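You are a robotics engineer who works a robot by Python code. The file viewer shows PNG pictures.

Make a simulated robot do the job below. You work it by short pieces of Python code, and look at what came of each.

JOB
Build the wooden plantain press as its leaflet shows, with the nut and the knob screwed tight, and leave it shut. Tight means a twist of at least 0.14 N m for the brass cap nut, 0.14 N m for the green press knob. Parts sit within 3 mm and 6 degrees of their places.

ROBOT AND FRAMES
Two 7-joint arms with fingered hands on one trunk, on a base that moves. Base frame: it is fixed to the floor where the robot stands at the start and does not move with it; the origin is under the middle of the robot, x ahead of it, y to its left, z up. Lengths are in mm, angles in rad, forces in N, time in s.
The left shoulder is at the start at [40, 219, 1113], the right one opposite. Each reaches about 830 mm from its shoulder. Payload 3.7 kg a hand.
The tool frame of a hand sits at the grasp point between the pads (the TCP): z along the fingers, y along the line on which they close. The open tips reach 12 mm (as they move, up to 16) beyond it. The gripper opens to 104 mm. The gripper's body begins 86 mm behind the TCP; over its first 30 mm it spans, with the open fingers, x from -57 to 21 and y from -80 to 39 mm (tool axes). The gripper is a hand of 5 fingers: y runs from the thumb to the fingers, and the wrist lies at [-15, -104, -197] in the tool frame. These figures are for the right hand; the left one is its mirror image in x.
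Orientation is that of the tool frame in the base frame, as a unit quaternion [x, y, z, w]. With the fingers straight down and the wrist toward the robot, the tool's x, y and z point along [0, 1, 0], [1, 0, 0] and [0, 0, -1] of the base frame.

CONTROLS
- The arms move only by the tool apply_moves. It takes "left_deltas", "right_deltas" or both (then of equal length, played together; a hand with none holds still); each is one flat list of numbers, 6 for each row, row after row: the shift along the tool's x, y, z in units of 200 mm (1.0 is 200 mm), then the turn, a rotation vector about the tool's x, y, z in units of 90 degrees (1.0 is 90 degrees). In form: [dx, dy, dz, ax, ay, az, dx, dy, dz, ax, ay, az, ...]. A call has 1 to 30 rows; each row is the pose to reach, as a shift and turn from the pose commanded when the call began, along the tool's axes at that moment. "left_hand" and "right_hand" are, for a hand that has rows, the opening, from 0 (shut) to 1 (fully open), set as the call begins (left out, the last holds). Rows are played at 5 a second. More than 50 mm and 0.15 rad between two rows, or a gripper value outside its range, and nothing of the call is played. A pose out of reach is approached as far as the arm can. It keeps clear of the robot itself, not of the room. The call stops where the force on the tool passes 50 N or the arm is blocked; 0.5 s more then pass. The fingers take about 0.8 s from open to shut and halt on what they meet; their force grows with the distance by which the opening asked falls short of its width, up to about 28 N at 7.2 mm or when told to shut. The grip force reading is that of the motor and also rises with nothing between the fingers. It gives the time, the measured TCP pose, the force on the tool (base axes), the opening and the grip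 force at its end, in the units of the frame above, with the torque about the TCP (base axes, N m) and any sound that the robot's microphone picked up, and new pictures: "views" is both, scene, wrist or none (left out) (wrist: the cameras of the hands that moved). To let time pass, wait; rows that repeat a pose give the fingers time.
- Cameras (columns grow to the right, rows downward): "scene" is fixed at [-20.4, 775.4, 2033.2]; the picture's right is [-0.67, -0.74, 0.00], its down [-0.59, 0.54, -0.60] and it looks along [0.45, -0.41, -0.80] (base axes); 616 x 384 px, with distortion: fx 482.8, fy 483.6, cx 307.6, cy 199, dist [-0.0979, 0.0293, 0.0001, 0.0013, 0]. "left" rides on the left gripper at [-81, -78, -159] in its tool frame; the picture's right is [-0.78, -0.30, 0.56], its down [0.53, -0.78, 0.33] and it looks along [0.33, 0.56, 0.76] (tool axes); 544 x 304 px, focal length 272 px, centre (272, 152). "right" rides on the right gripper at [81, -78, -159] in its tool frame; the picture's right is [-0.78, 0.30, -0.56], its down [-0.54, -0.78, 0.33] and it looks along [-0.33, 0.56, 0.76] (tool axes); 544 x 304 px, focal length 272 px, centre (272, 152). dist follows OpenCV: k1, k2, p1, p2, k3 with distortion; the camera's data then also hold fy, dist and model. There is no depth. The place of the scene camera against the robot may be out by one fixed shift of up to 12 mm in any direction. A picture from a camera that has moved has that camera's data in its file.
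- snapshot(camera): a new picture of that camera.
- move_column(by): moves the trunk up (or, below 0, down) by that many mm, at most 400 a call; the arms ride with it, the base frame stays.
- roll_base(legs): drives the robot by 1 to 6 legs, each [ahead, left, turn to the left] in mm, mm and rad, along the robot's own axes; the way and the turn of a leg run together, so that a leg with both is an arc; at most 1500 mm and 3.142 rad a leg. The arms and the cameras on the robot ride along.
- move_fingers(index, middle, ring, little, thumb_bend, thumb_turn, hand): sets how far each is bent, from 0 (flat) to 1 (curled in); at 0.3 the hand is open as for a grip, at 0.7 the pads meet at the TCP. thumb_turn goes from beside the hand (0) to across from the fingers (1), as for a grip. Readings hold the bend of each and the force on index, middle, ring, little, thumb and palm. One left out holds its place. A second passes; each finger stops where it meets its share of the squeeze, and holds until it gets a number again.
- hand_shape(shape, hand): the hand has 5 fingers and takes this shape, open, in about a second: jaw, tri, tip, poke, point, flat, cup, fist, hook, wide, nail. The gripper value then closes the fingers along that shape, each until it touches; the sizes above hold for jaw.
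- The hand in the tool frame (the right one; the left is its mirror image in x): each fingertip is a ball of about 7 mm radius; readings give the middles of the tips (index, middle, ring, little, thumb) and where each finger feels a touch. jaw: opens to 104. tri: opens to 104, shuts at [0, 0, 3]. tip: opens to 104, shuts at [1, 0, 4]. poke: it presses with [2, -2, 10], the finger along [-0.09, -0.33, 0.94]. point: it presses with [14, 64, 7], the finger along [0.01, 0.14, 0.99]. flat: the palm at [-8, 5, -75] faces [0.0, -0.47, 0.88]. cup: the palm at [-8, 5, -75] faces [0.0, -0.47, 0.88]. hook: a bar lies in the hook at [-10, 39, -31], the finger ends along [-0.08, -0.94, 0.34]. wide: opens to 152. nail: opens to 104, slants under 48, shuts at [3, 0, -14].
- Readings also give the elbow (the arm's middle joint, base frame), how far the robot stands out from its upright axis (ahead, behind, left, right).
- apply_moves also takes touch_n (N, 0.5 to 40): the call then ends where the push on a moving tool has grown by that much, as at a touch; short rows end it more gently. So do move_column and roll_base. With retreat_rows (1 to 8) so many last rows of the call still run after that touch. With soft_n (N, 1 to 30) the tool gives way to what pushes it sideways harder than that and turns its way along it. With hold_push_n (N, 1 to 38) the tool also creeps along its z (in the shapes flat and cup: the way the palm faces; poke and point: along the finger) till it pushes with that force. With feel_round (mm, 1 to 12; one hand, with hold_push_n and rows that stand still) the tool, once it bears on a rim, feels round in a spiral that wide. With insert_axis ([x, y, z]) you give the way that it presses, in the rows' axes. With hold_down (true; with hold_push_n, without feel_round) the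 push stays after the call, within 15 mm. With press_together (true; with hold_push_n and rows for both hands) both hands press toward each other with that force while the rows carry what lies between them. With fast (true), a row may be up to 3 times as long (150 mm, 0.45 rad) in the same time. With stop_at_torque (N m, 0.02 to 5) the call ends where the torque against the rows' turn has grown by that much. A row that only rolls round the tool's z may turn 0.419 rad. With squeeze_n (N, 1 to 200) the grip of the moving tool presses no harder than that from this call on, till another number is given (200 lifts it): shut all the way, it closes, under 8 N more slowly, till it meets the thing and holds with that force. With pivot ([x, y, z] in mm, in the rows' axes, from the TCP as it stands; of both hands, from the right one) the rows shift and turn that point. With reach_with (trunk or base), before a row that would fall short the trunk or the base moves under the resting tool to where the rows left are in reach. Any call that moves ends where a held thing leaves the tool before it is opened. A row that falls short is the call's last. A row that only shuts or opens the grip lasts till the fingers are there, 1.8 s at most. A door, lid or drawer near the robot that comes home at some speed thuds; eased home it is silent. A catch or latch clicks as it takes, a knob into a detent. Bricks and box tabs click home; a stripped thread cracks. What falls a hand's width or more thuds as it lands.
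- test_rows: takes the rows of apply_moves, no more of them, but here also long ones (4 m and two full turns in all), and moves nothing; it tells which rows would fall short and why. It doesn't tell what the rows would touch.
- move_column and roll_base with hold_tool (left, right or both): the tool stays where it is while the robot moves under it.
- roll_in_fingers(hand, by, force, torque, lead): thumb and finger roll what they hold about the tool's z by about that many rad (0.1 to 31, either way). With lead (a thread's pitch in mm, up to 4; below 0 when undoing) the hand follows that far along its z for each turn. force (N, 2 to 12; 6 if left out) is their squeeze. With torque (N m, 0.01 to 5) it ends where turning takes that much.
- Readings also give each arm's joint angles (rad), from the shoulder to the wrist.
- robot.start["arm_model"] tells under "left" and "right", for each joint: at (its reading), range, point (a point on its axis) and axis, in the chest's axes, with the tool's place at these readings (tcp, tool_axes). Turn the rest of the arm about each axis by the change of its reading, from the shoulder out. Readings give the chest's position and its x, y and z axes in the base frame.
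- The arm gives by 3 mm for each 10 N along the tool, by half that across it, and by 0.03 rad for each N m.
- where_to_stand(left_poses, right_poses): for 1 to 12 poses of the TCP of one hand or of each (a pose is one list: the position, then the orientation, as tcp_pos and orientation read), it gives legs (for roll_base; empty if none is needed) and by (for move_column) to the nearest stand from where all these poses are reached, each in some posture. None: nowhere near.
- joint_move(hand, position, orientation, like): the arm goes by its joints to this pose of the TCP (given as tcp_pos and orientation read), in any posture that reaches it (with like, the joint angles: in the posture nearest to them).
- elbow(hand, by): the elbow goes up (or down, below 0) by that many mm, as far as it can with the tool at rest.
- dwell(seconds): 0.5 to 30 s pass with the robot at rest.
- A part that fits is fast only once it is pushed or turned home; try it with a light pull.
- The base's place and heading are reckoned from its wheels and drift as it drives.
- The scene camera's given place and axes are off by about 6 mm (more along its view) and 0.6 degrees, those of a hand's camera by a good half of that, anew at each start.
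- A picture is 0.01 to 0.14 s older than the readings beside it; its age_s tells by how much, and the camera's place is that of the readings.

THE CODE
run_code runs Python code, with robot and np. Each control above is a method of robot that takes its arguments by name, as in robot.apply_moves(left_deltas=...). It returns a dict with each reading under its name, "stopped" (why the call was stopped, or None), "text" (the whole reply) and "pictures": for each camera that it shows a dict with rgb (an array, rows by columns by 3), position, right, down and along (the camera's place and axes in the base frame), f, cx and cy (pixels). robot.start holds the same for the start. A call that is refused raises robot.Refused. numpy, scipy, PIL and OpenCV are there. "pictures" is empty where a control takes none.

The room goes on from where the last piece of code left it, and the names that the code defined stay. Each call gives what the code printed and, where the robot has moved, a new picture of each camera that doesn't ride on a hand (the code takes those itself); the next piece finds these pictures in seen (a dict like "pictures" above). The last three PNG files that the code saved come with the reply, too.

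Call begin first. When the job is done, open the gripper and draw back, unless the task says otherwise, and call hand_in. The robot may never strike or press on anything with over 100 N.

Request:
begin()

```text
The code runs in /workdir/runs/start0.
time: 0.0
left_tcp_pos: [328.4, 355.6, 1193.8]
left_orientation: [0.707, 0.707, 0.0, 0.001]
left_contact_force: [-0.7, -0.7, 0.0]
left_moment: [-0.01, 0.05, 0.01]
left_opening: 103.7
left_finger_force: 0.0
left_shape: jaw
left_bend: [0.3, 0.3, 0.3, 0.3, 0.3, 0.97]
left_finger forces: [0.0, 0.0, 0.0, 0.0, 0.0, 0.1]
left_fingertips: [[-4.6, 57.9, 3.2], [11.4, 59.3, 4.1], [27.9, 59.5, 0.5], [42.5, 56.5, -19.5], [-0.5, -59.0, 1.6]]
left_joint angles: [0.38, 2.014, 0.379, 1.99, 1.995, -1.475, 0.541]
left_elbow: [5.2, 501.8, 1254.0]
right_tcp_pos: [426.2, 1.1, 1125.5]
right_orientation: [0.707, 0.707, 0.0, 0.0]
right_contact_force: [0.3, -0.1, -0.8]
right_moment: [0.02, -0.07, -0.02]
right_opening: 103.7
right_finger_force: 0.0
right_shape: jaw
right_bend: [0.3, 0.3, 0.3, 0.3, 0.3, 0.97]
right_finger forces: [0.0, 0.0, 0.0, 0.0, 0.1, 0.1]
right_fingertips: [[5.8, 57.5, 3.2], [-11.1, 58.7, 4.5], [-27.6, 58.9, -0.1], [-43.2, 57.3, -19.3], [-0.1, -59.2, 2.7]]
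right_joint angles: [1.976, 0.307, -1.295, 1.822, -1.749, 1.817, -1.681]
right_elbow: [322.1, -296.1, 1238.1]
trunk travel left (down, up): [-350.0, 121.0]
robot x, y, heading: [-0.5, 1.7, -0.001]
stands out: [502.0, 374.0, 582.0, 357.0]
chest position: [2.0, 2.6, 1111.6]
chest axes: [[1.0, 0.0, -0.0008], [0.0, 1.0, -0.0016], [0.0008, 0.0016, 1.0]]
at 0 s; pictures: scene
```

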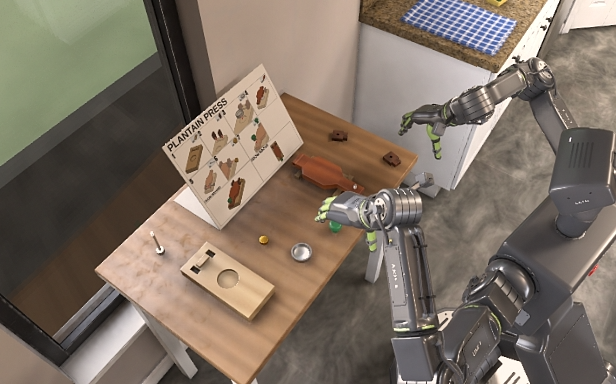

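```python
from PIL import Image
import json
print(robot.start.keys())
print(robot.start['arm_model'])
for c in ['scene','left','right']:
    r=robot.snapshot(camera=c)
    p=r['pictures'][c]
    print(c,{k:v for k,v in p.items() if k!='rgb'})
    im=Image.fromarray(p['rgb']); im.resize((im.width*2,im.height*2),Image.LANCZOS).save(f'{c}.png')
print(r.keys()); print(r['text'])
```

```text
dict_keys(['stopped', 'text', 'time', 'left_tcp_pos', 'left_orientation', 'left_contact_force', 'left_moment', 'left_opening', 'left_finger_force', 'left_shape', 'left_bend', 'left_finger forces', 'left_fingertips', 'left_joint angles', 'left_elbow', 'right_tcp_pos', 'right_orientation', 'right_contact_force', 'right_moment', 'right_opening', 'right_finger_force', 'right_shape', 'right_bend', 'right_finger forces', 'right_fingertips', 'right_joint angles', 'right_elbow', 'trunk travel left (down, up)', 'robot x, y, heading', 'stands out', 'chest position', 'chest axes', 'pictures', 'arm_model'])
{'left': {'at': [0.38083, 2.01376, 0.37891, 1.98968, 1.99509, -1.47515, 0.54035], 'range': [[-1.15192, 2.96706], [-0.40143, 2.56563], [-2.56563, 2.56563], [0.03491, 2.51327], [-2.86234, 2.86234], [-2.00713, 2.00713], [-3.00197, 3.00197]], 'point': [[39.2, 148.8, 0.9], [39.2, 217.3, 1.0], [24.0, 303.3, 39.0], [3.3, 500.5, 140.7], [75.6, 467.7, 194.3], [222.7, 365.5, 281.3], [255.8, 365.6, 237.4]], 'axis': [[0.0, -1.0, -0.0016], [0.928, -0.0006, 0.3725], [0.1596, -0.9028, -0.3992], [0.656, 0.3992, -0.6406], [-0.7389, 0.513, -0.4369], [-0.4105, -0.8569, -0.3118], [-0.6025, -0.0018, 0.7982]], 'slides': [False, False, False, False, False, False, False], 'tcp': [327.3, 351.0, 84.1], 'tool_axes': [[-0.0001, 1.0, 0.0022], [1.0, 0.0001, 0.0008], [0.0008, 0.0022, -1.0]]}, 'right': {'at': [1.97536, 0.30735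, -1.29573, 1.82143, -1.74952, 1.81724, -1.6811], 'range': [[-1.15192, 2.96706], [-0.40143, 2.56563], [-2.56563, 2.56563], [0.03491, 2.51327], [-2.86234, 2.86234], [-2.00713, 2.00713], [-3.00197, 3.00197]], 'point': [[39.2, -152.4, 0.4], [39.2, -220.9, 0.3], [122.5, -249.8, 36.0], [320.2, -298.7, 126.7], [332.2, -209.8, 160.2], [319.9, -18.0, 212.3], [353.0, -17.9, 168.4]], 'axis': [[0.0, -1.0, -0.0016], [0.3944, 0.0015, -0.919], [0.8759, -0.3031, 0.3754], [-0.455, -0.2602, 0.8516], [-0.0617, 0.9633, 0.2613], [-0.7933, 0.1115, -0.5985], [0.6024, 0.0019, -0.7982]], 'slides': [False, False, False, False, False, False, False], 'tcp': [424.5, -2.6, 15.1], 'tool_axes': [[0.0, 1.0, 0.0024], [1.0, 0.0, 0.0007], [0.0007, 0.0024, -1.0]]}}
scene {'position': array([ -20.4,  775.4, 2033.2]), 'right': array([-0.673 , -0.7396,  0.    ]), 'down': array([-0.5905,  0.5373, -0.6022]), 'along': array([ 0.4454, -0.4053, -0.7984]), 'f': 482.8, 'cx': 307.6, 'cy': 199.0, 'fy': 483.6, 'dist': array([-0.0979,  0.0293,  0.0001,  0.0013,  0.    ]), 'model': 'radial', 'age_s': 0.042}
left {'position': array([ 250.3,  273.3, 1351.5]), 'right': array([-0.2961, -0.7774, -0.555 ]), 'down': array([-0.7777,  0.5335, -0.3324]), 'along': array([ 0.5545,  0.3332, -0.7626]), 'f': 272.1, 'cx': 272.0, 'cy': 152.0, 'age_s': 0.047}
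right {'position': array([ 348.3,   83.3, 1284.3]), 'right': array([ 0.2964, -0.7762,  0.5566]), 'down': array([-0.7774, -0.5345, -0.3314]), 'along': array([ 0.5548, -0.3344, -0.7618]), 'f': 272.1, 'cx': 272.0, 'cy': 152.0, 'age_s': 0.033}
dict_keys(['stopped', 'text', 'taken', 'pictures'])
taken
at 0 s; pictures: scene.png, left.png, right.png
```

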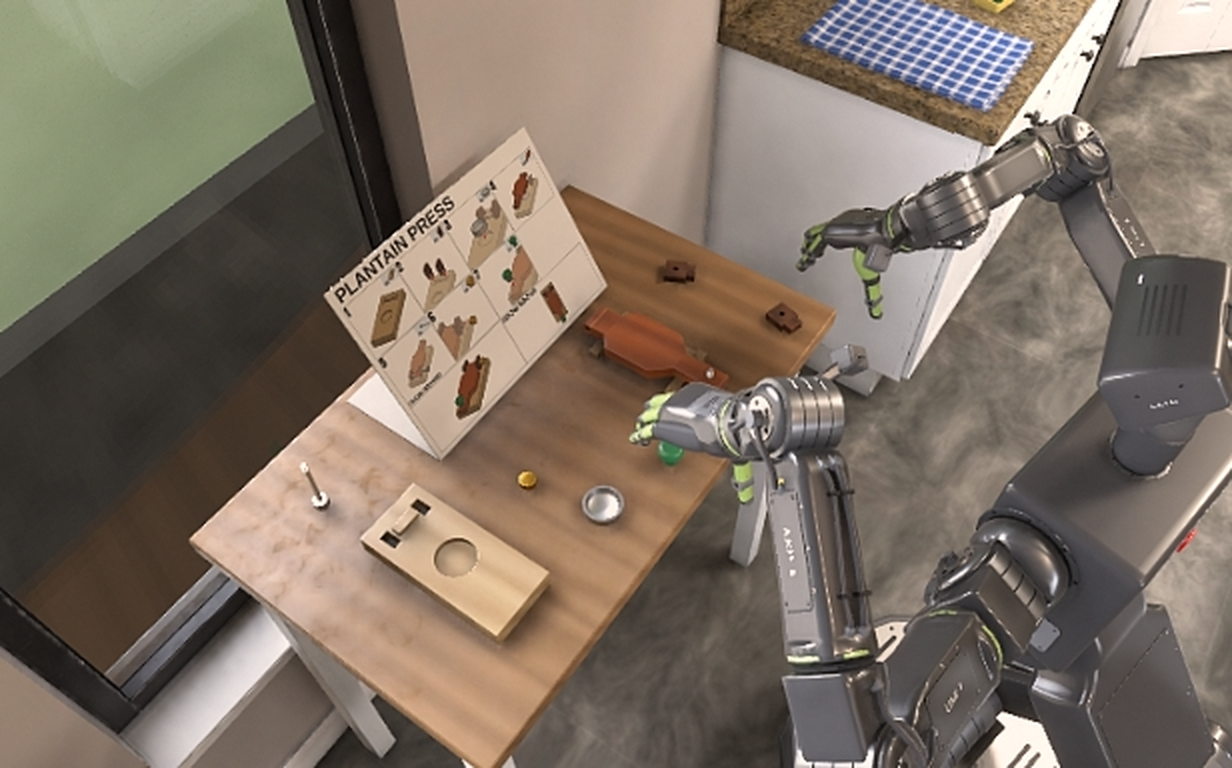

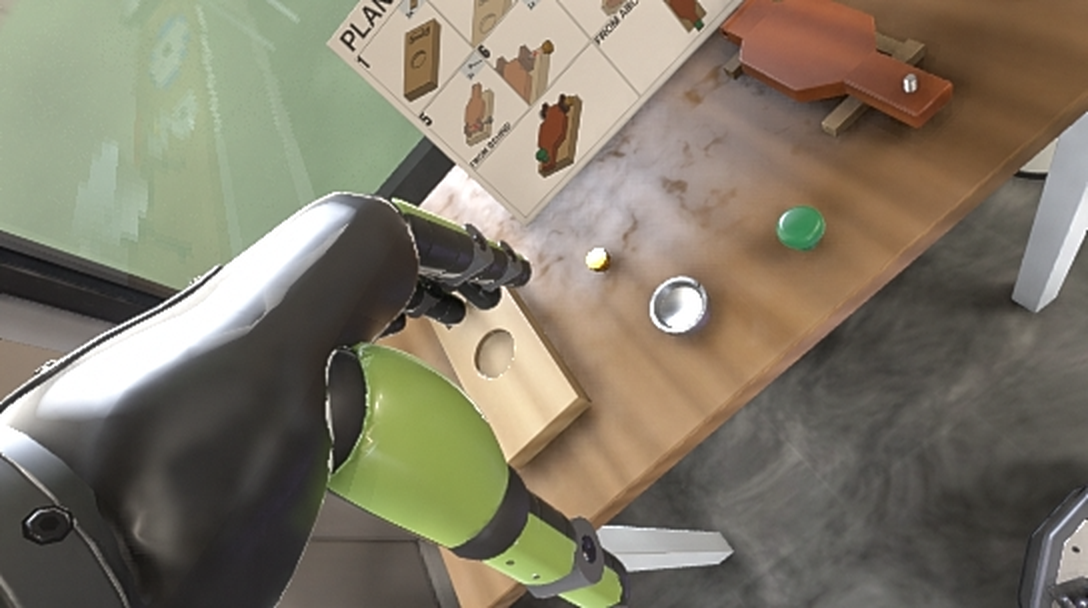

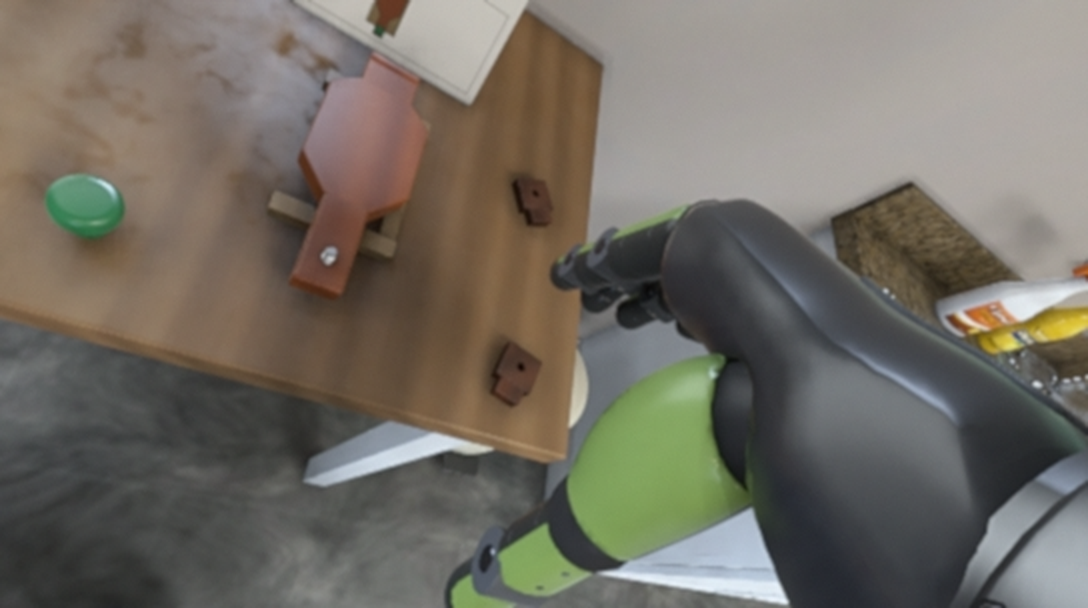

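```python
import cv2, time
from scipy.spatial.transform import Rotation as Rot, Slerp
np.set_printoptions(precision=2,suppress=True,linewidth=160)
A=lambda *a: np.array(a if len(a)>1 else a[0],float)
def unit(v): v=A(v); return v/np.linalg.norm(v)
P={}
def snap(c,name=None,sc=2,save=True):
    p=robot.snapshot(camera=c)['pictures'][c]
    name=name or c
    P[name]=p
    if save:
        im=Image.fromarray(p['rgb']); im.resize((im.width*sc,im.height*sc),Image.LANCZOS).save(f'{name}.png')
    return p
def ray(p,u,v):
    if isinstance(p,str): p=P[p]
    if 'dist' in p:
        K=np.array([[p['f'],0,p['cx']],[0,p['fy'],p['cy']],[0,0,1]])
        x,y=cv2.undistortPoints(np.array([[[u,v]]],float),K,p['dist'])[0,0]
    else: x=(u-p['cx'])/p['f']; y=(v-p['cy'])/p['f']
    return A(p['position']),unit(x*p['right']+y*p['down']+p['along'])
def proj(p,X):
    if isinstance(p,str): p=P[p]
    X=np.atleast_2d(A(X)); d=X-p['position']
    c=np.stack([d@p['right'],d@p['down'],d@p['along']],1)
    if 'dist' in p:
        K=np.array([[p['f'],0,p['cx']],[0,p['fy'],p['cy']],[0,0,1]])
        return cv2.projectPoints(c,np.zeros(3),np.zeros(3),K,p['dist'])[0][:,0]
    return np.stack([p['cx']+p['f']*c[:,0]/c[:,2],p['cy']+p['f']*c[:,1]/c[:,2]],1)
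def onz(p,u,v,z):
    o,d=ray(p,u,v); return o+d*(z-o[2])/d[2]
def tri(*obs):
    M=np.zeros((3,3));b=np.zeros(3);rs=[]
    for p,u,v in obs:
        o,d=ray(p,u,v);Q=np.eye(3)-np.outer(d,d);M+=Q;b+=Q@o;rs.append((o,Q))
    X=np.linalg.solve(M,b)
    return X,np.array([np.linalg.norm(Q@(X-o)) for o,Q in rs])
for c in ['scene','left','right']: snap(c,c+'0',save=False)
print('knob',tri(('left0',400,113),('right0',42,101),('scene0',335,226)))
print('stud',tri(('left0',455,40),('right0',164,127),('scene0',355,186)))
print('nut',tri(('left0',299,129),('scene0',263.5,239.5)))
print('cup',tri(('left0',339.5,152),('scene0',301.5,252)))
print('br1',tri(('right0',267,100),('scene0',338.5,135.5)))
print('br2',tri(('right0',258,186),('scene0',392,159)))
print('corner',tri(('right0',284,229),('scene0',418,156)))
print('leaf TL',tri(('left0',164,22),('scene0',162.5,146)))
print('leaf BL',tri(('left0',263,111),('scene0',220,229)))
print('leaf BR',tri(('right0',235,52),('scene0',303.5,144)))
```

```text
knob (array([486.05, 218.5 , 915.45]), array([6.08, 4.6 , 5.23]))
stud (array([531.43,  94.45, 939.36]), array([9.28, 3.06, 6.53]))
nut (array([581.11, 390.25, 912.76]), array([2.08, 2.08]))
cup (array([481.54, 340.82, 918.45]), array([0.14, 0.14]))
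br1 (array([721.45, -34.7 , 912.7 ]), array([5.72, 5.72]))
br2 (array([522.14, -59.09, 955.97]), array([0.69, 0.69]))
corner (array([ 472.13, -109.27,  976.61]), array([4.7, 4.7]))
leaf TL (array([ 845.69,  488.17, 1138.89]), array([7.55, 7.55]))
leaf BL (array([698.29, 454.81, 898.3 ]), array([2.37, 2.37]))
leaf BR (array([779.85,  64.65, 901.97]), array([2.99, 2.99]))
at 0 s; pictures: none, as the robot has not moved
```

```python
S=dict(robot.start)
def upd(r):
    for k,v in r.items():
        if k!='pictures': S[k]=v
    return r
def pose(h): return A(S[h+'_tcp_pos']),Rot.from_quat(S[h+'_orientation']).as_matrix()
def rv(v): return Rot.from_rotvec(A(v)).as_matrix()
def Rz(d): return rv([0,0,np.radians(d)])
def Ry(d): return rv([0,np.radians(d),0])
def Rx(d): return rv([np.radians(d),0,0])
RD=np.array([[0,1,0],[1,0,0],[0,0,-1.]])
def quat(R): return Rot.from_matrix(R).as_quat().tolist()
def rows_for(h,wps,step=40,ast=0.12,start=None):
    p0,R0=pose(h) if start is None else start
    out=[];pa,Ra=p0,R0
    for p,R in wps:
        p=pa if p is None else A(p); R=Ra if R is None else R
        w=Rot.from_matrix(Ra.T@R).as_rotvec()
        n=max(1,int(np.ceil(max(np.linalg.norm(p-pa)/step,np.linalg.norm(w)/ast))))
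        for i in range(1,n+1):
            pi=pa+(p-pa)*i/n;Ri=Ra@rv(w*i/n)
            out.append((pi,Ri))
        pa,Ra=p,R
    return out
def flat(h,rows):
    p0,R0=pose(h)
    return [float(x) for p,R in rows for x in np.r_[R0.T@(p-p0)/200,Rot.from_matrix(R0.T@R).as_rotvec()/(np.pi/2)]]
def rep(h,full=False):
    p,R=pose(h)
    print(f"{h} t={S['time']:.0f} p={p} F={A(S[h+'_contact_force'])} M={A(S[h+'_moment'])} op={S[h+'_opening']} ff={S[h+'_finger_force']} {S[h+'_finger forces']} stop={S['stopped']}")
    if full: print('  R cols',R.T.round(3).tolist(),'\n  q',S[h+'_joint angles'],'elb',S[h+'_elbow'],'\n  tips',S[h+'_fingertips'])
known=set(S.keys())
def extra(r):
    for l in r['text'].split('\n'):
        k=l.split(':')[0]
        if k not in known and l.strip(): print('   >>',l)
def path(h,wps,step=40,ast=0.12,op=None,hold=0,q=False,**kw):
    rows=rows_for(h,wps,step,ast); rows+= [rows[-1]]*hold
    while rows:
        a={h+'_deltas':flat(h,rows[:30])}
        if op is not None: a[h+'_hand']=float(op)
        r=upd(robot.apply_moves(**a,**kw)); extra(r)
        rows=rows[30:]
        if r['stopped']: break
    if not q: rep(h)
    return r
def go(h,p=None,R=None,**kw): return path(h,[(p,R)],**kw)
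def rel(h,d,**kw): return go(h,pose(h)[0]+A(d),**kw)
def test(h,wps):
    rows=rows_for(h,wps,150,0.5)
    r=robot.test_rows(**{h+'_deltas':flat(h,rows)}); print(r['text']); return r
def jm(h,p,R,like=None):
    kw={} if like is None else {'like':[float(x) for x in like]}
    r=upd(robot.joint_move(hand=h,position=A(p).tolist(),orientation=quat(R),**kw)); extra(r); rep(h); return r
def shape(h,s):
    r=upd(robot.hand_shape(shape=s,hand=h)); extra(r); return r
# camera in tool frame
CAM={}
for h in ['left','right']:
    p0,R0=pose(h);pp=robot.snapshot(camera=h)['pictures'][h]
    Rc=np.stack([pp['right'],pp['down'],pp['along']],1)
    CAM[h]=(R0.T@(pp['position']-p0),R0.T@Rc); print(CAM[h])
def tool_for_cam(h,c,along,down):
    a=unit(along);d=unit(A(down)-a*(A(down)@a));r=np.cross(d,a)
    R=np.stack([r,d,a],1)@CAM[h][1].T
    u,_,vt=np.linalg.svd(R);R=u@vt
    return A(c)-R@CAM[h][0],R
LC=A(812,276,1020);Ln=unit([-0.83,-0.174,0.53]);Lu=unit([0.205,-0.979,0]);Lv=np.cross(Ln,Lu)
print(Lv)
p,R=tool_for_cam('left',LC+Ln*330+Lu*-60-Lv*30,-Ln,-Lv)
print(p,R)
test('left',[(p,R)])
```

```text
(array([ -82.52,  -77.88, -157.69]), array([[-0.78,  0.53,  0.33],
       [-0.3 , -0.78,  0.55],
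       [ 0.56,  0.33,  0.76]]))
(array([  82.2,  -77.9, -158.8]), array([[-0.78, -0.53, -0.33],
       [ 0.3 , -0.78,  0.55],
       [-0.56,  0.33,  0.76]]))
[0.52 0.11 0.85]
[ 650.39  303.01 1038.06] [[-0.16  0.8   0.58]
 [ 0.76  0.47 -0.45]
 [-0.63  0.37 -0.68]]
every row is in reach
left fingertips at the last pose, as now bent (base frame): [[699.0, 323.0, 1062.0], [698.0, 336.0, 1051.0], [694.0, 351.0, 1043.0], [678.0, 369.0, 1046.0], [604.0, 273.0, 1016.0]]
at 0 s; pictures: scene
```

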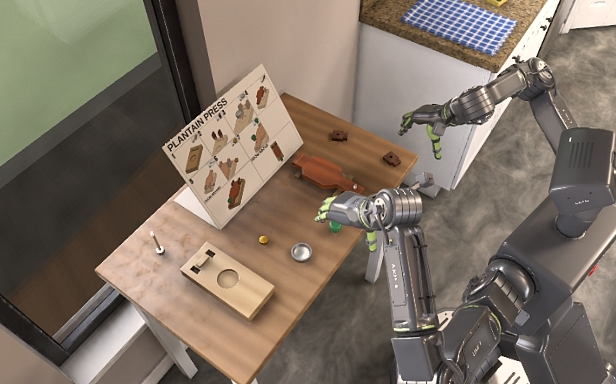

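```python
shape('left','fist')
p,R=tool_for_cam('left',LC+Ln*330+Lu*-90-Lv*30,-Ln,-Lv)
go('left',p,R); rep('left',True)
snap('left','L1',sc=3)
```

```text
>> left joints allow a turn about the tool's z of: [0.349, -2.269]
left t=4 p=[ 644.   332.9 1038.2] F=[ 0.1  0.2 -1.1] M=[0.01 0.04 0.02] op=0.0 ff=0.1 [0.1, 0.1, 0.1, 0.0, 0.0, 0.0] stop=None
left t=4 p=[ 644.   332.9 1038.2] F=[ 0.1  0.2 -1.1] M=[0.01 0.04 0.02] op=0.0 ff=0.1 [0.1, 0.1, 0.1, 0.0, 0.0, 0.0] stop=None
  R cols [[-0.159, 0.762, -0.627], [0.805, 0.468, 0.365], [0.572, -0.447, -0.688]] 
  q [-0.979, 2.044, 0.827, 1.695, 0.557, -0.393, 2.087] elb [178.9, 494.5, 1191.1] 
  tips [[-6.0, -5.0, -57.8], [9.4, -6.8, -58.2], [25.2, -10.6, -63.0], [36.8, -10.3, -67.2], [-20.9, 18.2, -21.1]]
at 4 s; pictures: scene, L1.png
```

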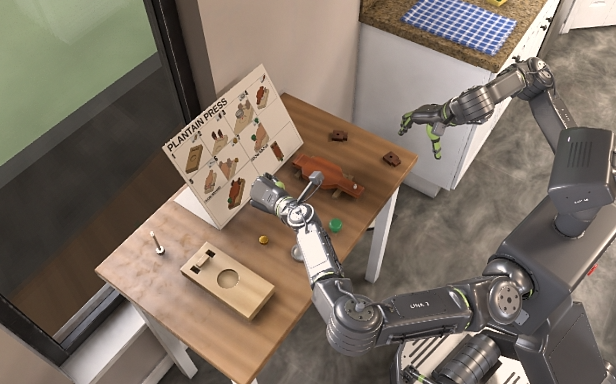

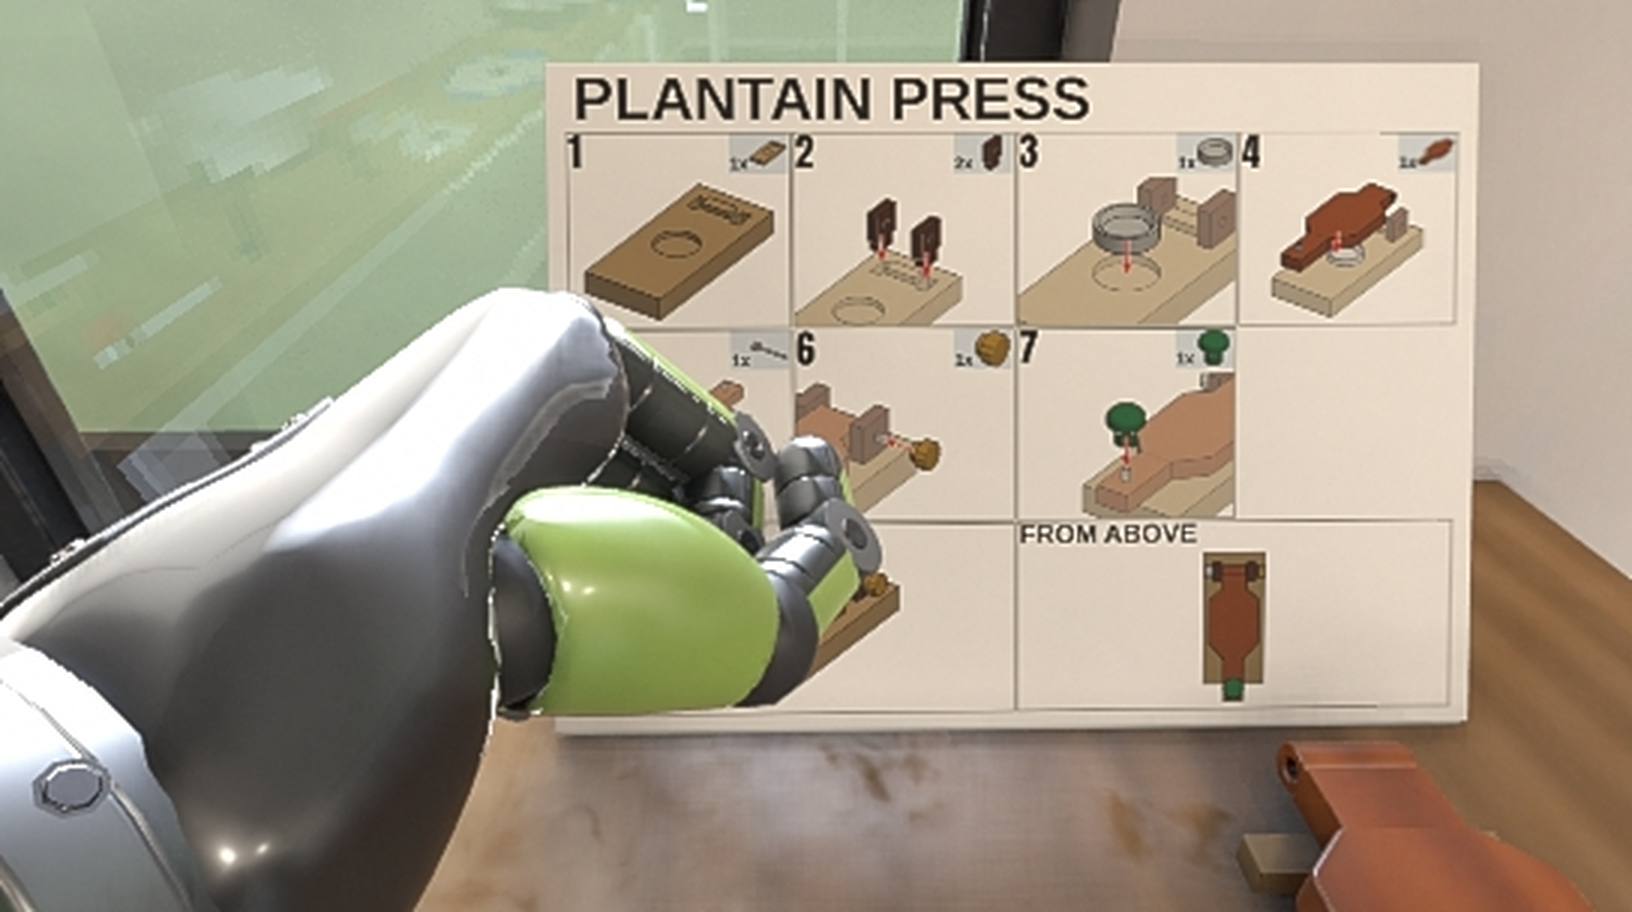

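```python
print(tri(('L1',547/3,63/3),('left0',164,22),('scene0',162.5,146)))
print(tri(('L1',556/3,732/3),('left0',263,111),('scene0',220,229)))
print(tri(('L1',1467/3,722/3),('right0',235,52),('scene0',303.5,144)))
print(tri(('L1',1479/3,64/3),('scene0',262,63.5)))
p,R=tool_for_cam('left',LC+Ln*260+Lu*-200-Lv*40,-Ln,-Lv)
go('left',p,R)
snap('left','L2',sc=3)
```

```text
(array([ 848.6 ,  489.59, 1133.73]), array([ 6.02,  5.34, 10.48]))
(array([698.16, 454.9 , 898.72]), array([0.37, 2.5 , 2.26]))
(array([797.  ,  64.11, 882.67]), array([11.79,  1.03, 12.66]))
(array([ 956.09,   86.2 , 1127.34]), array([11.42, 11.42]))
   >> left joints allow a turn about the tool's z of: [0.0, -0.524]
left t=6 p=[675.4 450.4 993.2] F=[-0.2  0.4  0.3] M=[-0.01  0.02 -0.01] op=0.0 ff=0.0 [0.0, 0.0, 0.1, 0.0, 0.0, 0.0] stop=None
at 6 s; pictures: scene, L2.png
```

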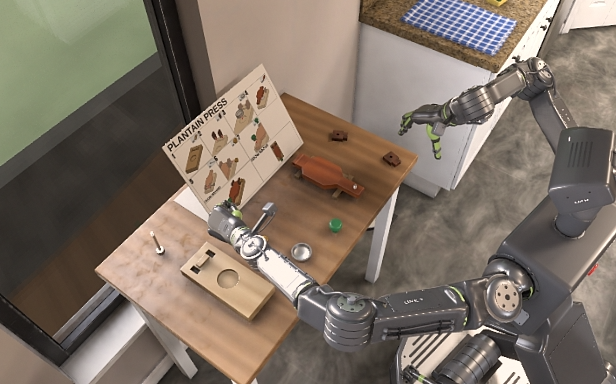

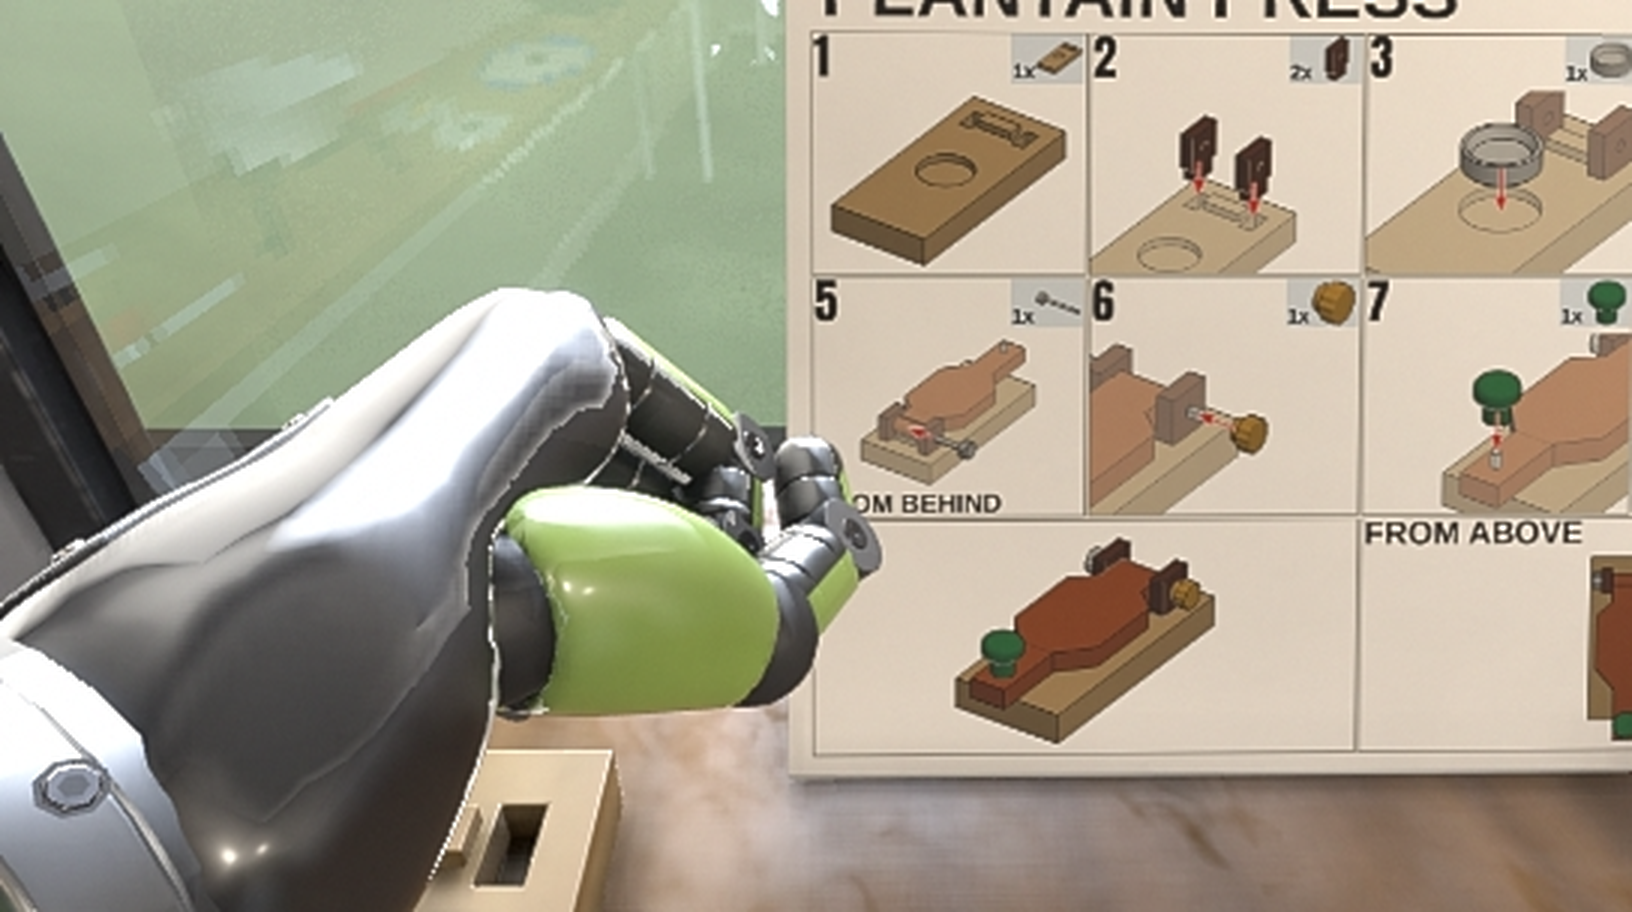

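```python
def crop(p,u0,v0,u1,v1,sc,name,grid=None,marks=None):
    if isinstance(p,str): p=P[p]
    im=cv2.resize(p['rgb'][v0:v1,u0:u1],None,fx=sc,fy=sc,interpolation=cv2.INTER_CUBIC)
    im=np.ascontiguousarray(im)
    if grid:
        for u in range((u0//grid+1)*grid,u1,grid):
            x=int((u-u0+.5)*sc);cv2.line(im,(x,0),(x,8),(255,255,0),1);cv2.putText(im,str(u),(x-12,20),0,0.4,(255,255,0),1)
        for v in range((v0//grid+1)*grid,v1,grid):
            y=int((v-v0+.5)*sc);cv2.line(im,(0,y),(8,y),(255,255,0),1);cv2.putText(im,str(v),(10,y+4),0,0.4,(255,255,0),1)
    if marks is not None:
        for u,v in proj(p,marks):
            cv2.circle(im,(int((u-u0+.5)*sc),int((v-v0+.5)*sc)),3,(0,255,255),1)
    Image.fromarray(im).save(name+'.png')
crop('L2',268,5,544,175,6,'a')
crop('L2',268,165,544,255,6,'b')
crop('L1',330,40,495,240,6,'c')
```

```text
at 6 s; pictures: a.png, b.png, c.png
```

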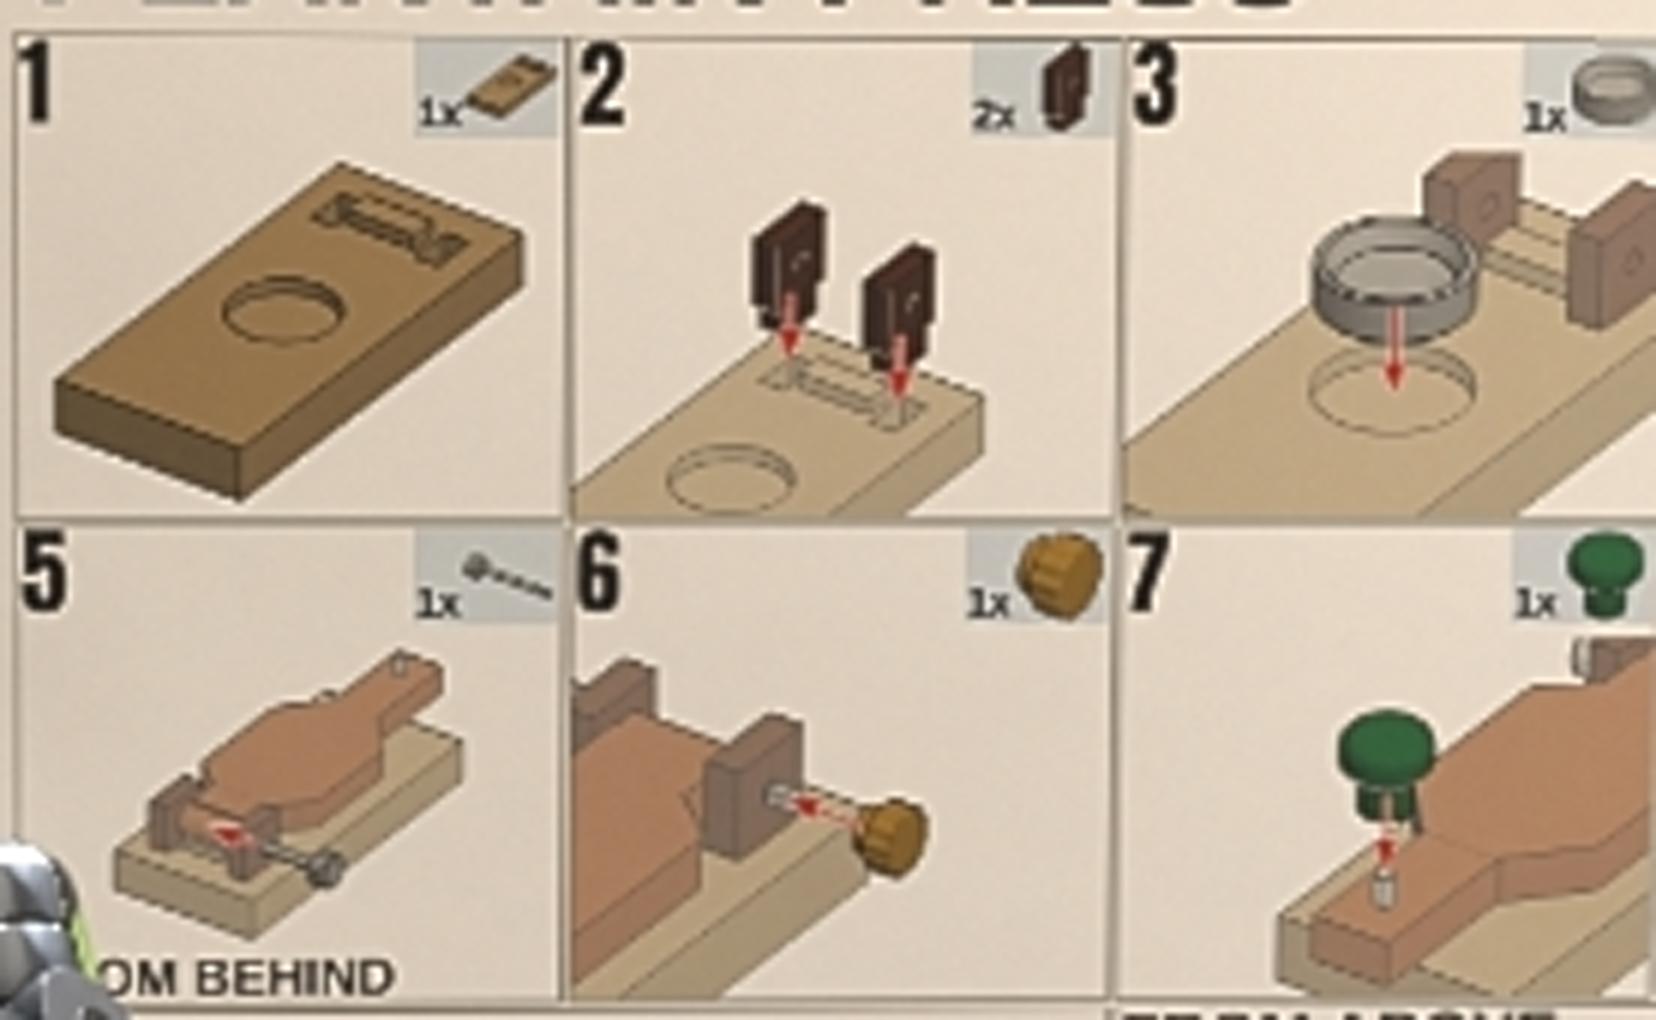

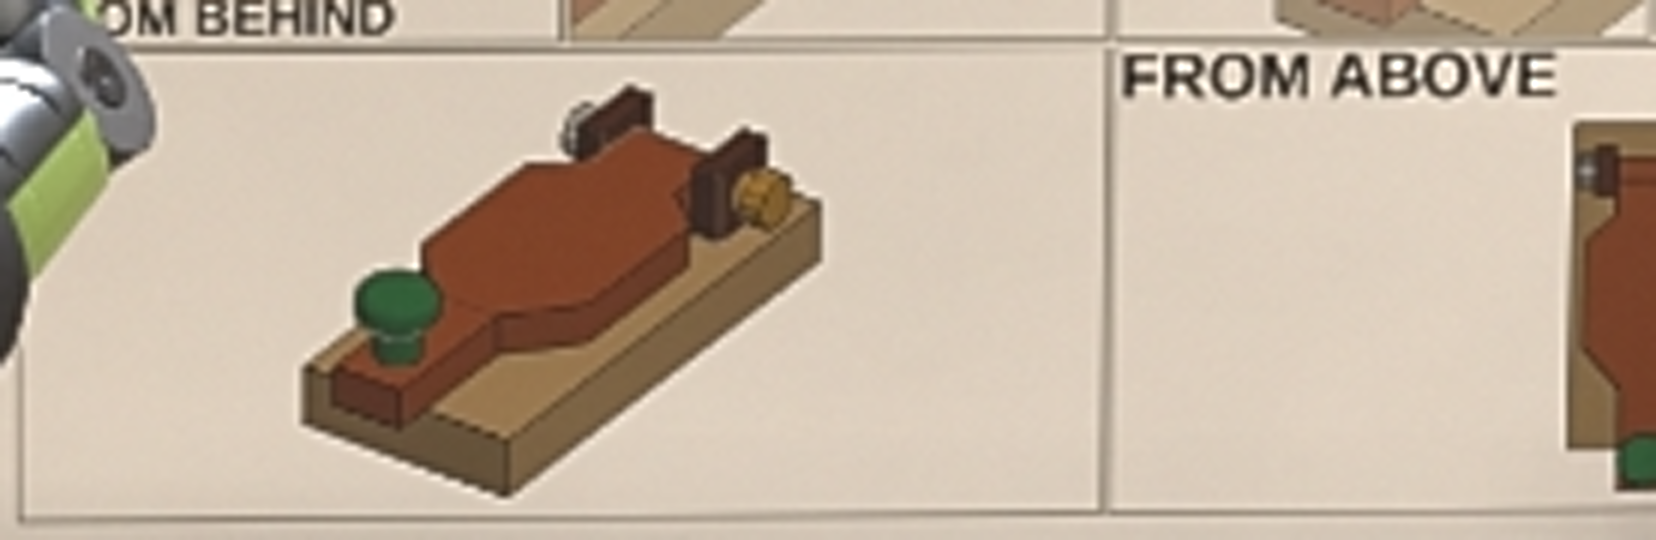

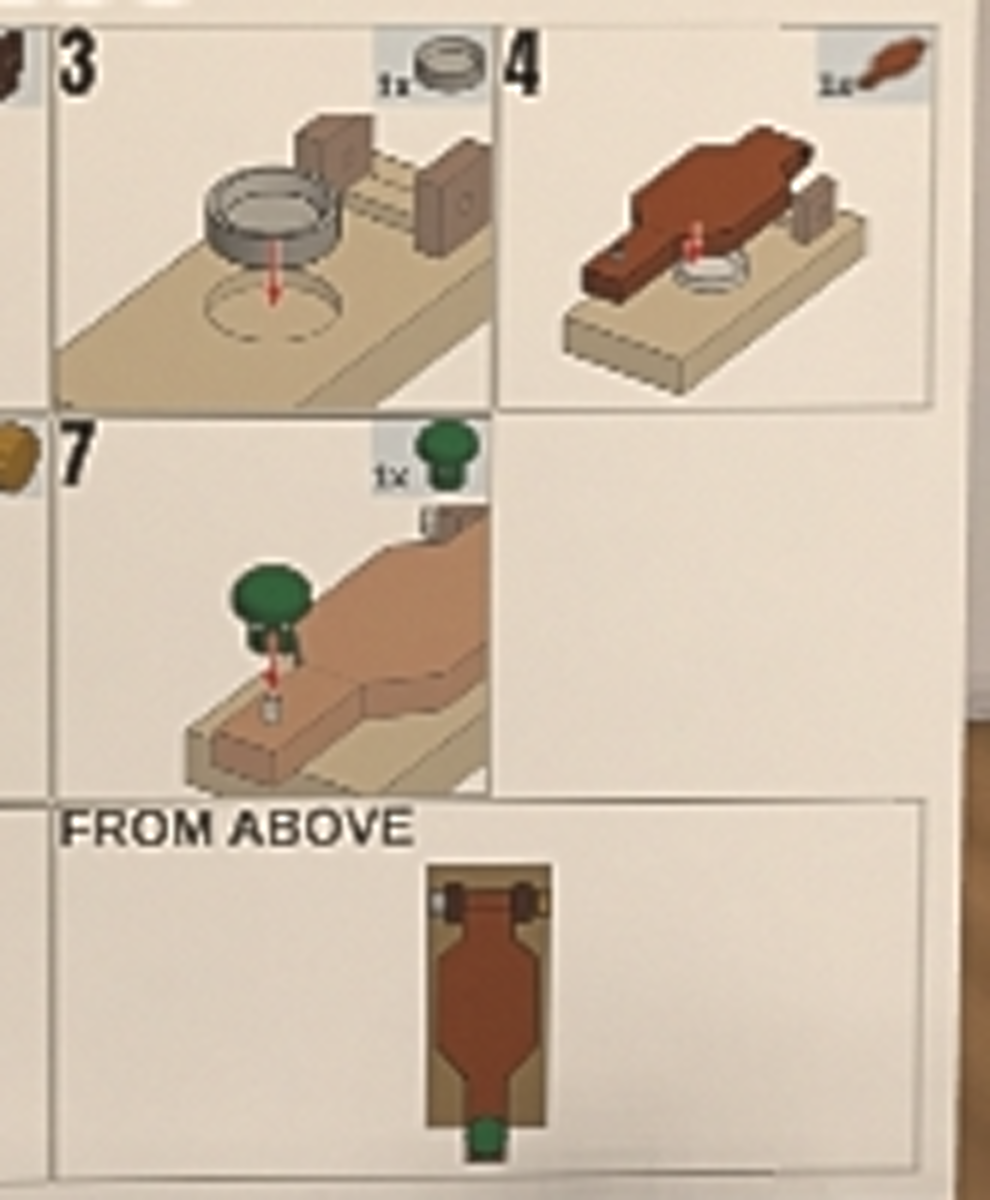

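```python
for n,(u,v,z) in dict(b1=(207,241.5,922),b2=(180,269,922),b3=(249,319,922),b4=(274.5,286,922),rec=(227.5,278,922),bolt=(160,250,905),nut=(263.5,239.5,910),cup=(301.5,252,910),knob=(335,225,925),stud=(355,186,940),c1=(338.5,135.5,908),c2=(392,159,908),tl=(95,270.5,898),tn=(418,156,898),tf=(283.5,92.5,898)).items():
    print(n,onz('scene0',u,v,z))
def look(h,X,dist,along,down,uv=(340,110),**kw):
    # put point X at pixel uv, at distance dist
    _,R=tool_for_cam(h,[0,0,0],along,down)
    Rc=R@CAM[h][1]; d=Rc@unit([(uv[0]-272)/272,(uv[1]-152)/272,1])
    c=A(X)-d*dist
    return c-R@CAM[h][0],R
p,R=look('left',[580,520,920],330,[0.35,0.1,-0.93],[-1,0.3,0],uv=(360,120))
print(p,R); test('left',[(pose('left')[0]+A(-50,0,80),None),(p,R)])
```

```text
b1 [676.73 510.77 922.  ]
b2 [655.01 613.24 922.  ]
b3 [424.71 564.15 922.  ]
b4 [451.35 460.17 922.  ]
rec [550.14 535.7  922.  ]
bolt [751.99 619.36 905.  ]
nut [584.86 388.34 910.  ]
cup [485.19 337.57 910.  ]
knob [480.39 217.31 925.  ]
stud [531.89  87.21 940.  ]
c1 [730.52 -43.49 908.  ]
c2 [545.5  -95.92 908.  ]
tl [821.12 786.93 898.  ]
tn [ 503.37 -174.89  898.  ]
tf [1020.65  -55.96  898.  ]
[ 501.26  626.26 1031.79] [[-0.14  0.97 -0.18]
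 [ 0.94  0.07 -0.33]
 [-0.31 -0.22 -0.92]]
left hand would fall short: row 3 (row 3: joint 1 at its end (1 is at the shoulder); short by 28.0 mm and 0.105 rad; no clear posture reaches the last pose from here; it does with the base 71.0 mm ahead and 71.0 to the left; it does with the tool turned by [0.419, -0.314, 0.035] rad about the base axes; with reach_with the robot looks for a place from which the rows are in reach)
left fingertips at the last pose, as now bent (base frame): [[508.0, 640.0, 1089.0], [504.0, 653.0, 1085.0], [500.0, 670.0, 1085.0], [499.0, 683.0, 1085.0], [526.0, 615.0, 1053.0]]
at 6 s; pictures: scene
```

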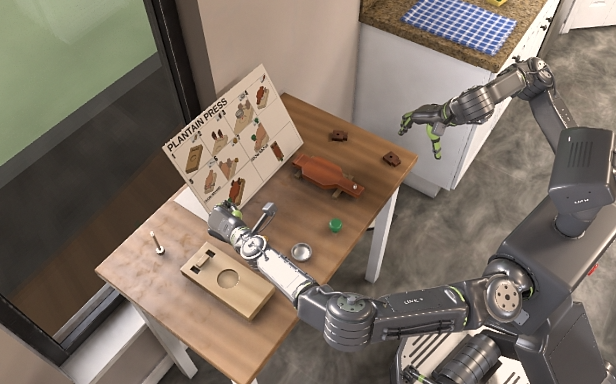

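```python
AM=robot.start['arm_model']
def chest(): return A(S['chest position']),A(S['chest axes']).T
def fk(h,q,ch=None,pts=False):
    m=AM[h];R=np.eye(3);t=np.zeros(3);axs=[];ps=[]
    for i in range(7):
        a=unit(m['axis'][i]);p=A(m['point'][i])
        axs.append(R@a);ps.append(R@p+t)
        Ri=cv2.Rodrigues(a*(q[i]-m['at'][i]))[0]
        t=R@(p-Ri@p)+t;R=R@Ri
    cp,cR=ch or chest()
    p=cp+cR@(R@A(m['tcp'])+t);Rt=cR@R@A(m['tool_axes']).T
    if pts: return p,Rt,A(axs)@cR.T,A(ps)@cR.T+cp
    return p,Rt
def ik(h,p,R,q0,ch=None,it=80,mg=0.05,center=0.0):
    q=A(q0).copy();rg=A(AM[h]['range']);lo=rg[:,0]+mg;hi=rg[:,1]-mg;mid=(lo+hi)/2
    for k in range(it):
        pp,RR,ax,ps=fk(h,q,ch,True)
        u,_,vt=np.linalg.svd(R@RR.T)
        e=np.r_[(p-pp)/300,cv2.Rodrigues(u@vt)[0].ravel()]
        if np.linalg.norm(e)<1e-3 and (center==0 or k>25): break
        J=np.vstack([np.cross(ax,pp-ps).T/300,ax.T])
        act=np.ones(7)
        for _ in range(2):
            Ja=J*act;Ji=Ja.T@np.linalg.inv(Ja@Ja.T+1e-3*np.eye(6))
            dq=Ji@e
            if center and k<22: dq+=act*((np.eye(7)-Ji@Ja)@(-center*((q-mid)/(hi-mid))**3))
            bad=((q<=lo+1e-6)&(dq<0))|((q>=hi-1e-6)&(dq>0))
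            if not bad.any(): break
            act[bad]=0
        n=np.abs(dq).max()
        if n>0.4: dq*=0.4/n
        q=np.clip(q+dq,lo,hi)
    return q,np.linalg.norm(e)
def margin(h,q):
    rg=A(AM[h]['range']);return np.minimum(q-rg[:,0],rg[:,1]-q).min()
def iks(h,p,R,ch=None,n=12,show=True):
    rg=A(AM[h]['range']);rs=np.random.RandomState(0);sol=[]
    for i in range(n):
        q0=A(S[h+'_joint angles']) if i==0 else rg[:,0]+(rg[:,1]-rg[:,0])*(0.15+0.7*rs.rand(7))
        q,e=ik(h,A(p),R,q0,ch,center=0.5)
        if e<3e-3 and all(np.abs(q-s).max()>0.5 for s in sol): sol.append(q)
    sol.sort(key=lambda q:-margin(h,q))
    if show:
        for q in sol:
            ps=fk(h,q,ch,True)[3];print('  q',q,'m %.2f'%margin(h,q),'elb',ps[3].round(),'wr',ps[5].round())
    return sol
print(fk('left',S['left_joint angles'])[0],pose('left')[0],S['chest position'],S['stands out'])
t=time.time();iks('left',p,R);print(time.time()-t)
print(robot.where_to_stand(left_poses=[[640,555,960]+quat(Rz(12)@RD)],right_poses=[[640,555,960]+quat(Rz(12)@RD)])['text'])
```

```text
[674.32 448.47 994.19] [675.4 450.4 993.2] [2.0, 1.5, 1112.8] [693.0, 373.0, 564.0, 357.0]
0.7696855068206787
legs: [[225.0, 375.0, 0.0]]
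by: 0.0
at 6 s; pictures: scene
```

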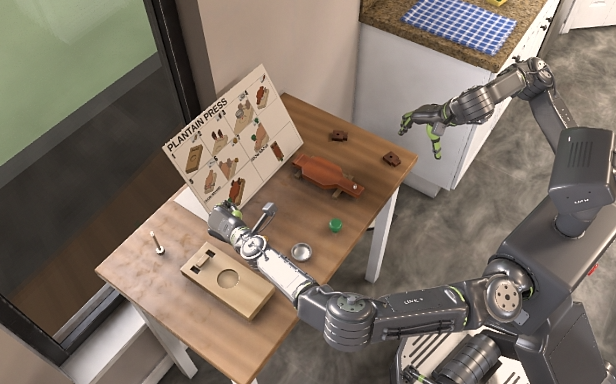

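```python
print(onz('scene0',497,72,900),onz('scene0',360,22,900))
go('right',[380,-250,1130],RD)
go('left',[600,420,1080])
p,R=look('left',[540,330,910],300,[0.6,0.2,-0.77],[-1,0.5,0],uv=(380,130))
print(p,R);iks('left',p,R)
r=test('left',[(p,R)])
```

```text
[ 574.57 -728.19  900.  ] [1143.8  -576.72  900.  ]
   >> right joints allow a turn about the tool's z of: [2.443, -0.698]
right t=8 p=[ 378.3 -251.7 1132. ] F=[1.  0.  0.8] M=[-0.02 -0.02 -0.03] op=103.8 ff=0.1 [0.1, 0.0, 0.1, 0.1, 0.1, 0.1] stop=None
   >> left joints allow a turn about the tool's z of: [1.745, -0.524]
left t=10 p=[ 600.8  418.7 1082. ] F=[-0.5 -0.9 -0.4] M=[-0.02  0.01  0.  ] op=0.0 ff=0.0 [0.0, 0.1, 0.1, 0.0, 0.0, 0.1] stop=None
[ 489.55  432.51 1009.98] [[ 0.13  0.99  0.01]
 [ 0.99 -0.13 -0.08]
 [-0.08  0.02 -1.  ]]
  q [ 1.04  1.34 -0.64  1.67  1.47 -1.32  0.15] m 0.69 elb [ 121.  524. 1085.] wr [ 385.  476. 1203.]
  q [ 2.13 -0.11  1.92  1.67  1.71  1.36  1.49] m 0.29 elb [ 312.  201. 1277.] wr [ 385.  476. 1203.]
  q [ 1.89 -0.16  1.64  1.67 -1.21 -1.62 -1.59] m 0.24 elb [ 341.  186. 1211.] wr [ 385.  476. 1203.]
  q [-0.33  2.52 -0.31  1.67  0.12  0.46  2.3 ] m 0.05 elb [ 139.  409. 1348.] wr [ 385.  476. 1203.]
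every row is in reach
left fingertips at the last pose, as now bent (base frame): [[482.0, 433.0, 1068.0], [482.0, 448.0, 1066.0], [481.0, 464.0, 1070.0], [483.0, 477.0, 1073.0], [504.0, 413.0, 1031.0]]
at 9 s; pictures: scene
```

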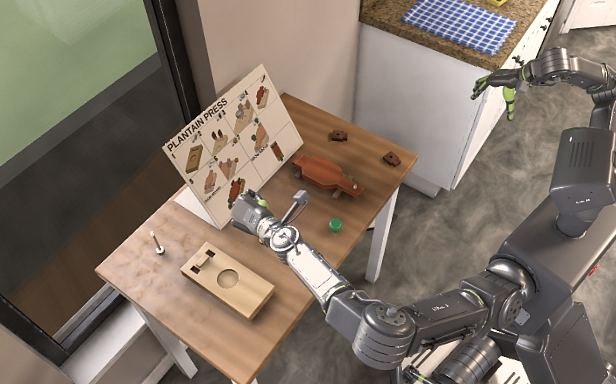

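```python
go('left',p,R);rep('left',True);snap('left','L3',sc=3)
p,R=look('left',[620,100,920],320,[0.7,-0.15,-0.7],[-1,0.7,0],uv=(380,130))
print(p,R);iks('left',p,R)
r=test('left',[(p,R)])
```

```text
>> left joints allow a turn about the tool's z of: [1.745, -0.175]
left t=12 p=[ 489.   434.2 1010.1] F=[-0.4  0.   0. ] M=[ 0.   -0.01 -0.02] op=0.0 ff=0.1 [0.0, 0.1, 0.0, 0.0, 0.0, 0.1] stop=None
left t=12 p=[ 489.   434.2 1010.1] F=[-0.4  0.   0. ] M=[ 0.   -0.01 -0.02] op=0.0 ff=0.1 [0.0, 0.1, 0.0, 0.0, 0.0, 0.1] stop=None
  R cols [[0.133, 0.988, -0.079], [0.991, -0.132, 0.027], [0.016, -0.082, -0.997]] 
  q [-0.326, 2.541, -0.332, 1.667, 0.202, 0.475, 2.227] elb [142.0, 403.3, 1354.0] 
  tips [[-6.0, -5.0, -57.8], [9.4, -6.8, -58.2], [25.2, -10.6, -63.0], [36.8, -10.3, -67.2], [-20.9, 18.2, -21.1]]
[ 580.3   242.73 1000.76] [[ 0.39  0.92  0.08]
 [ 0.88 -0.35 -0.33]
 [-0.27  0.2  -0.94]]
  q [ 1.12  0.91 -0.73  1.58  1.42 -1.15  0.18] m 0.85 elb [ 230.  461. 1038.] wr [ 475.  357. 1162.]
  q [ 2.21 -0.23  2.36  1.58  1.8   1.25  1.54] m 0.17 elb [ 299.  160. 1289.] wr [ 475.  357. 1162.]
  q [ 1.37  1.02 -1.14  1.58 -1.54  0.96 -2.94] m 0.06 elb [ 219.  479. 1087.] wr [ 475.  357. 1161.]
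  q [-0.69  2.52  0.23  1.58  0.33  0.38  2.16] m 0.05 elb [ 220.  400. 1302.] wr [ 475.  357. 1161.]
  q [ 0.91  0.22  0.21  1.58 -2.45  1.83  2.95] m 0.05 elb [295. 292. 939.] wr [ 475.  357. 1161.]
every row is in reach
left fingertips at the last pose, as now bent (base frame): [[569.0, 258.0, 1055.0], [573.0, 271.0, 1051.0], [576.0, 288.0, 1051.0], [580.0, 300.0, 1051.0], [588.0, 225.0, 1028.0]]
at 12 s; pictures: scene, L3.png
```

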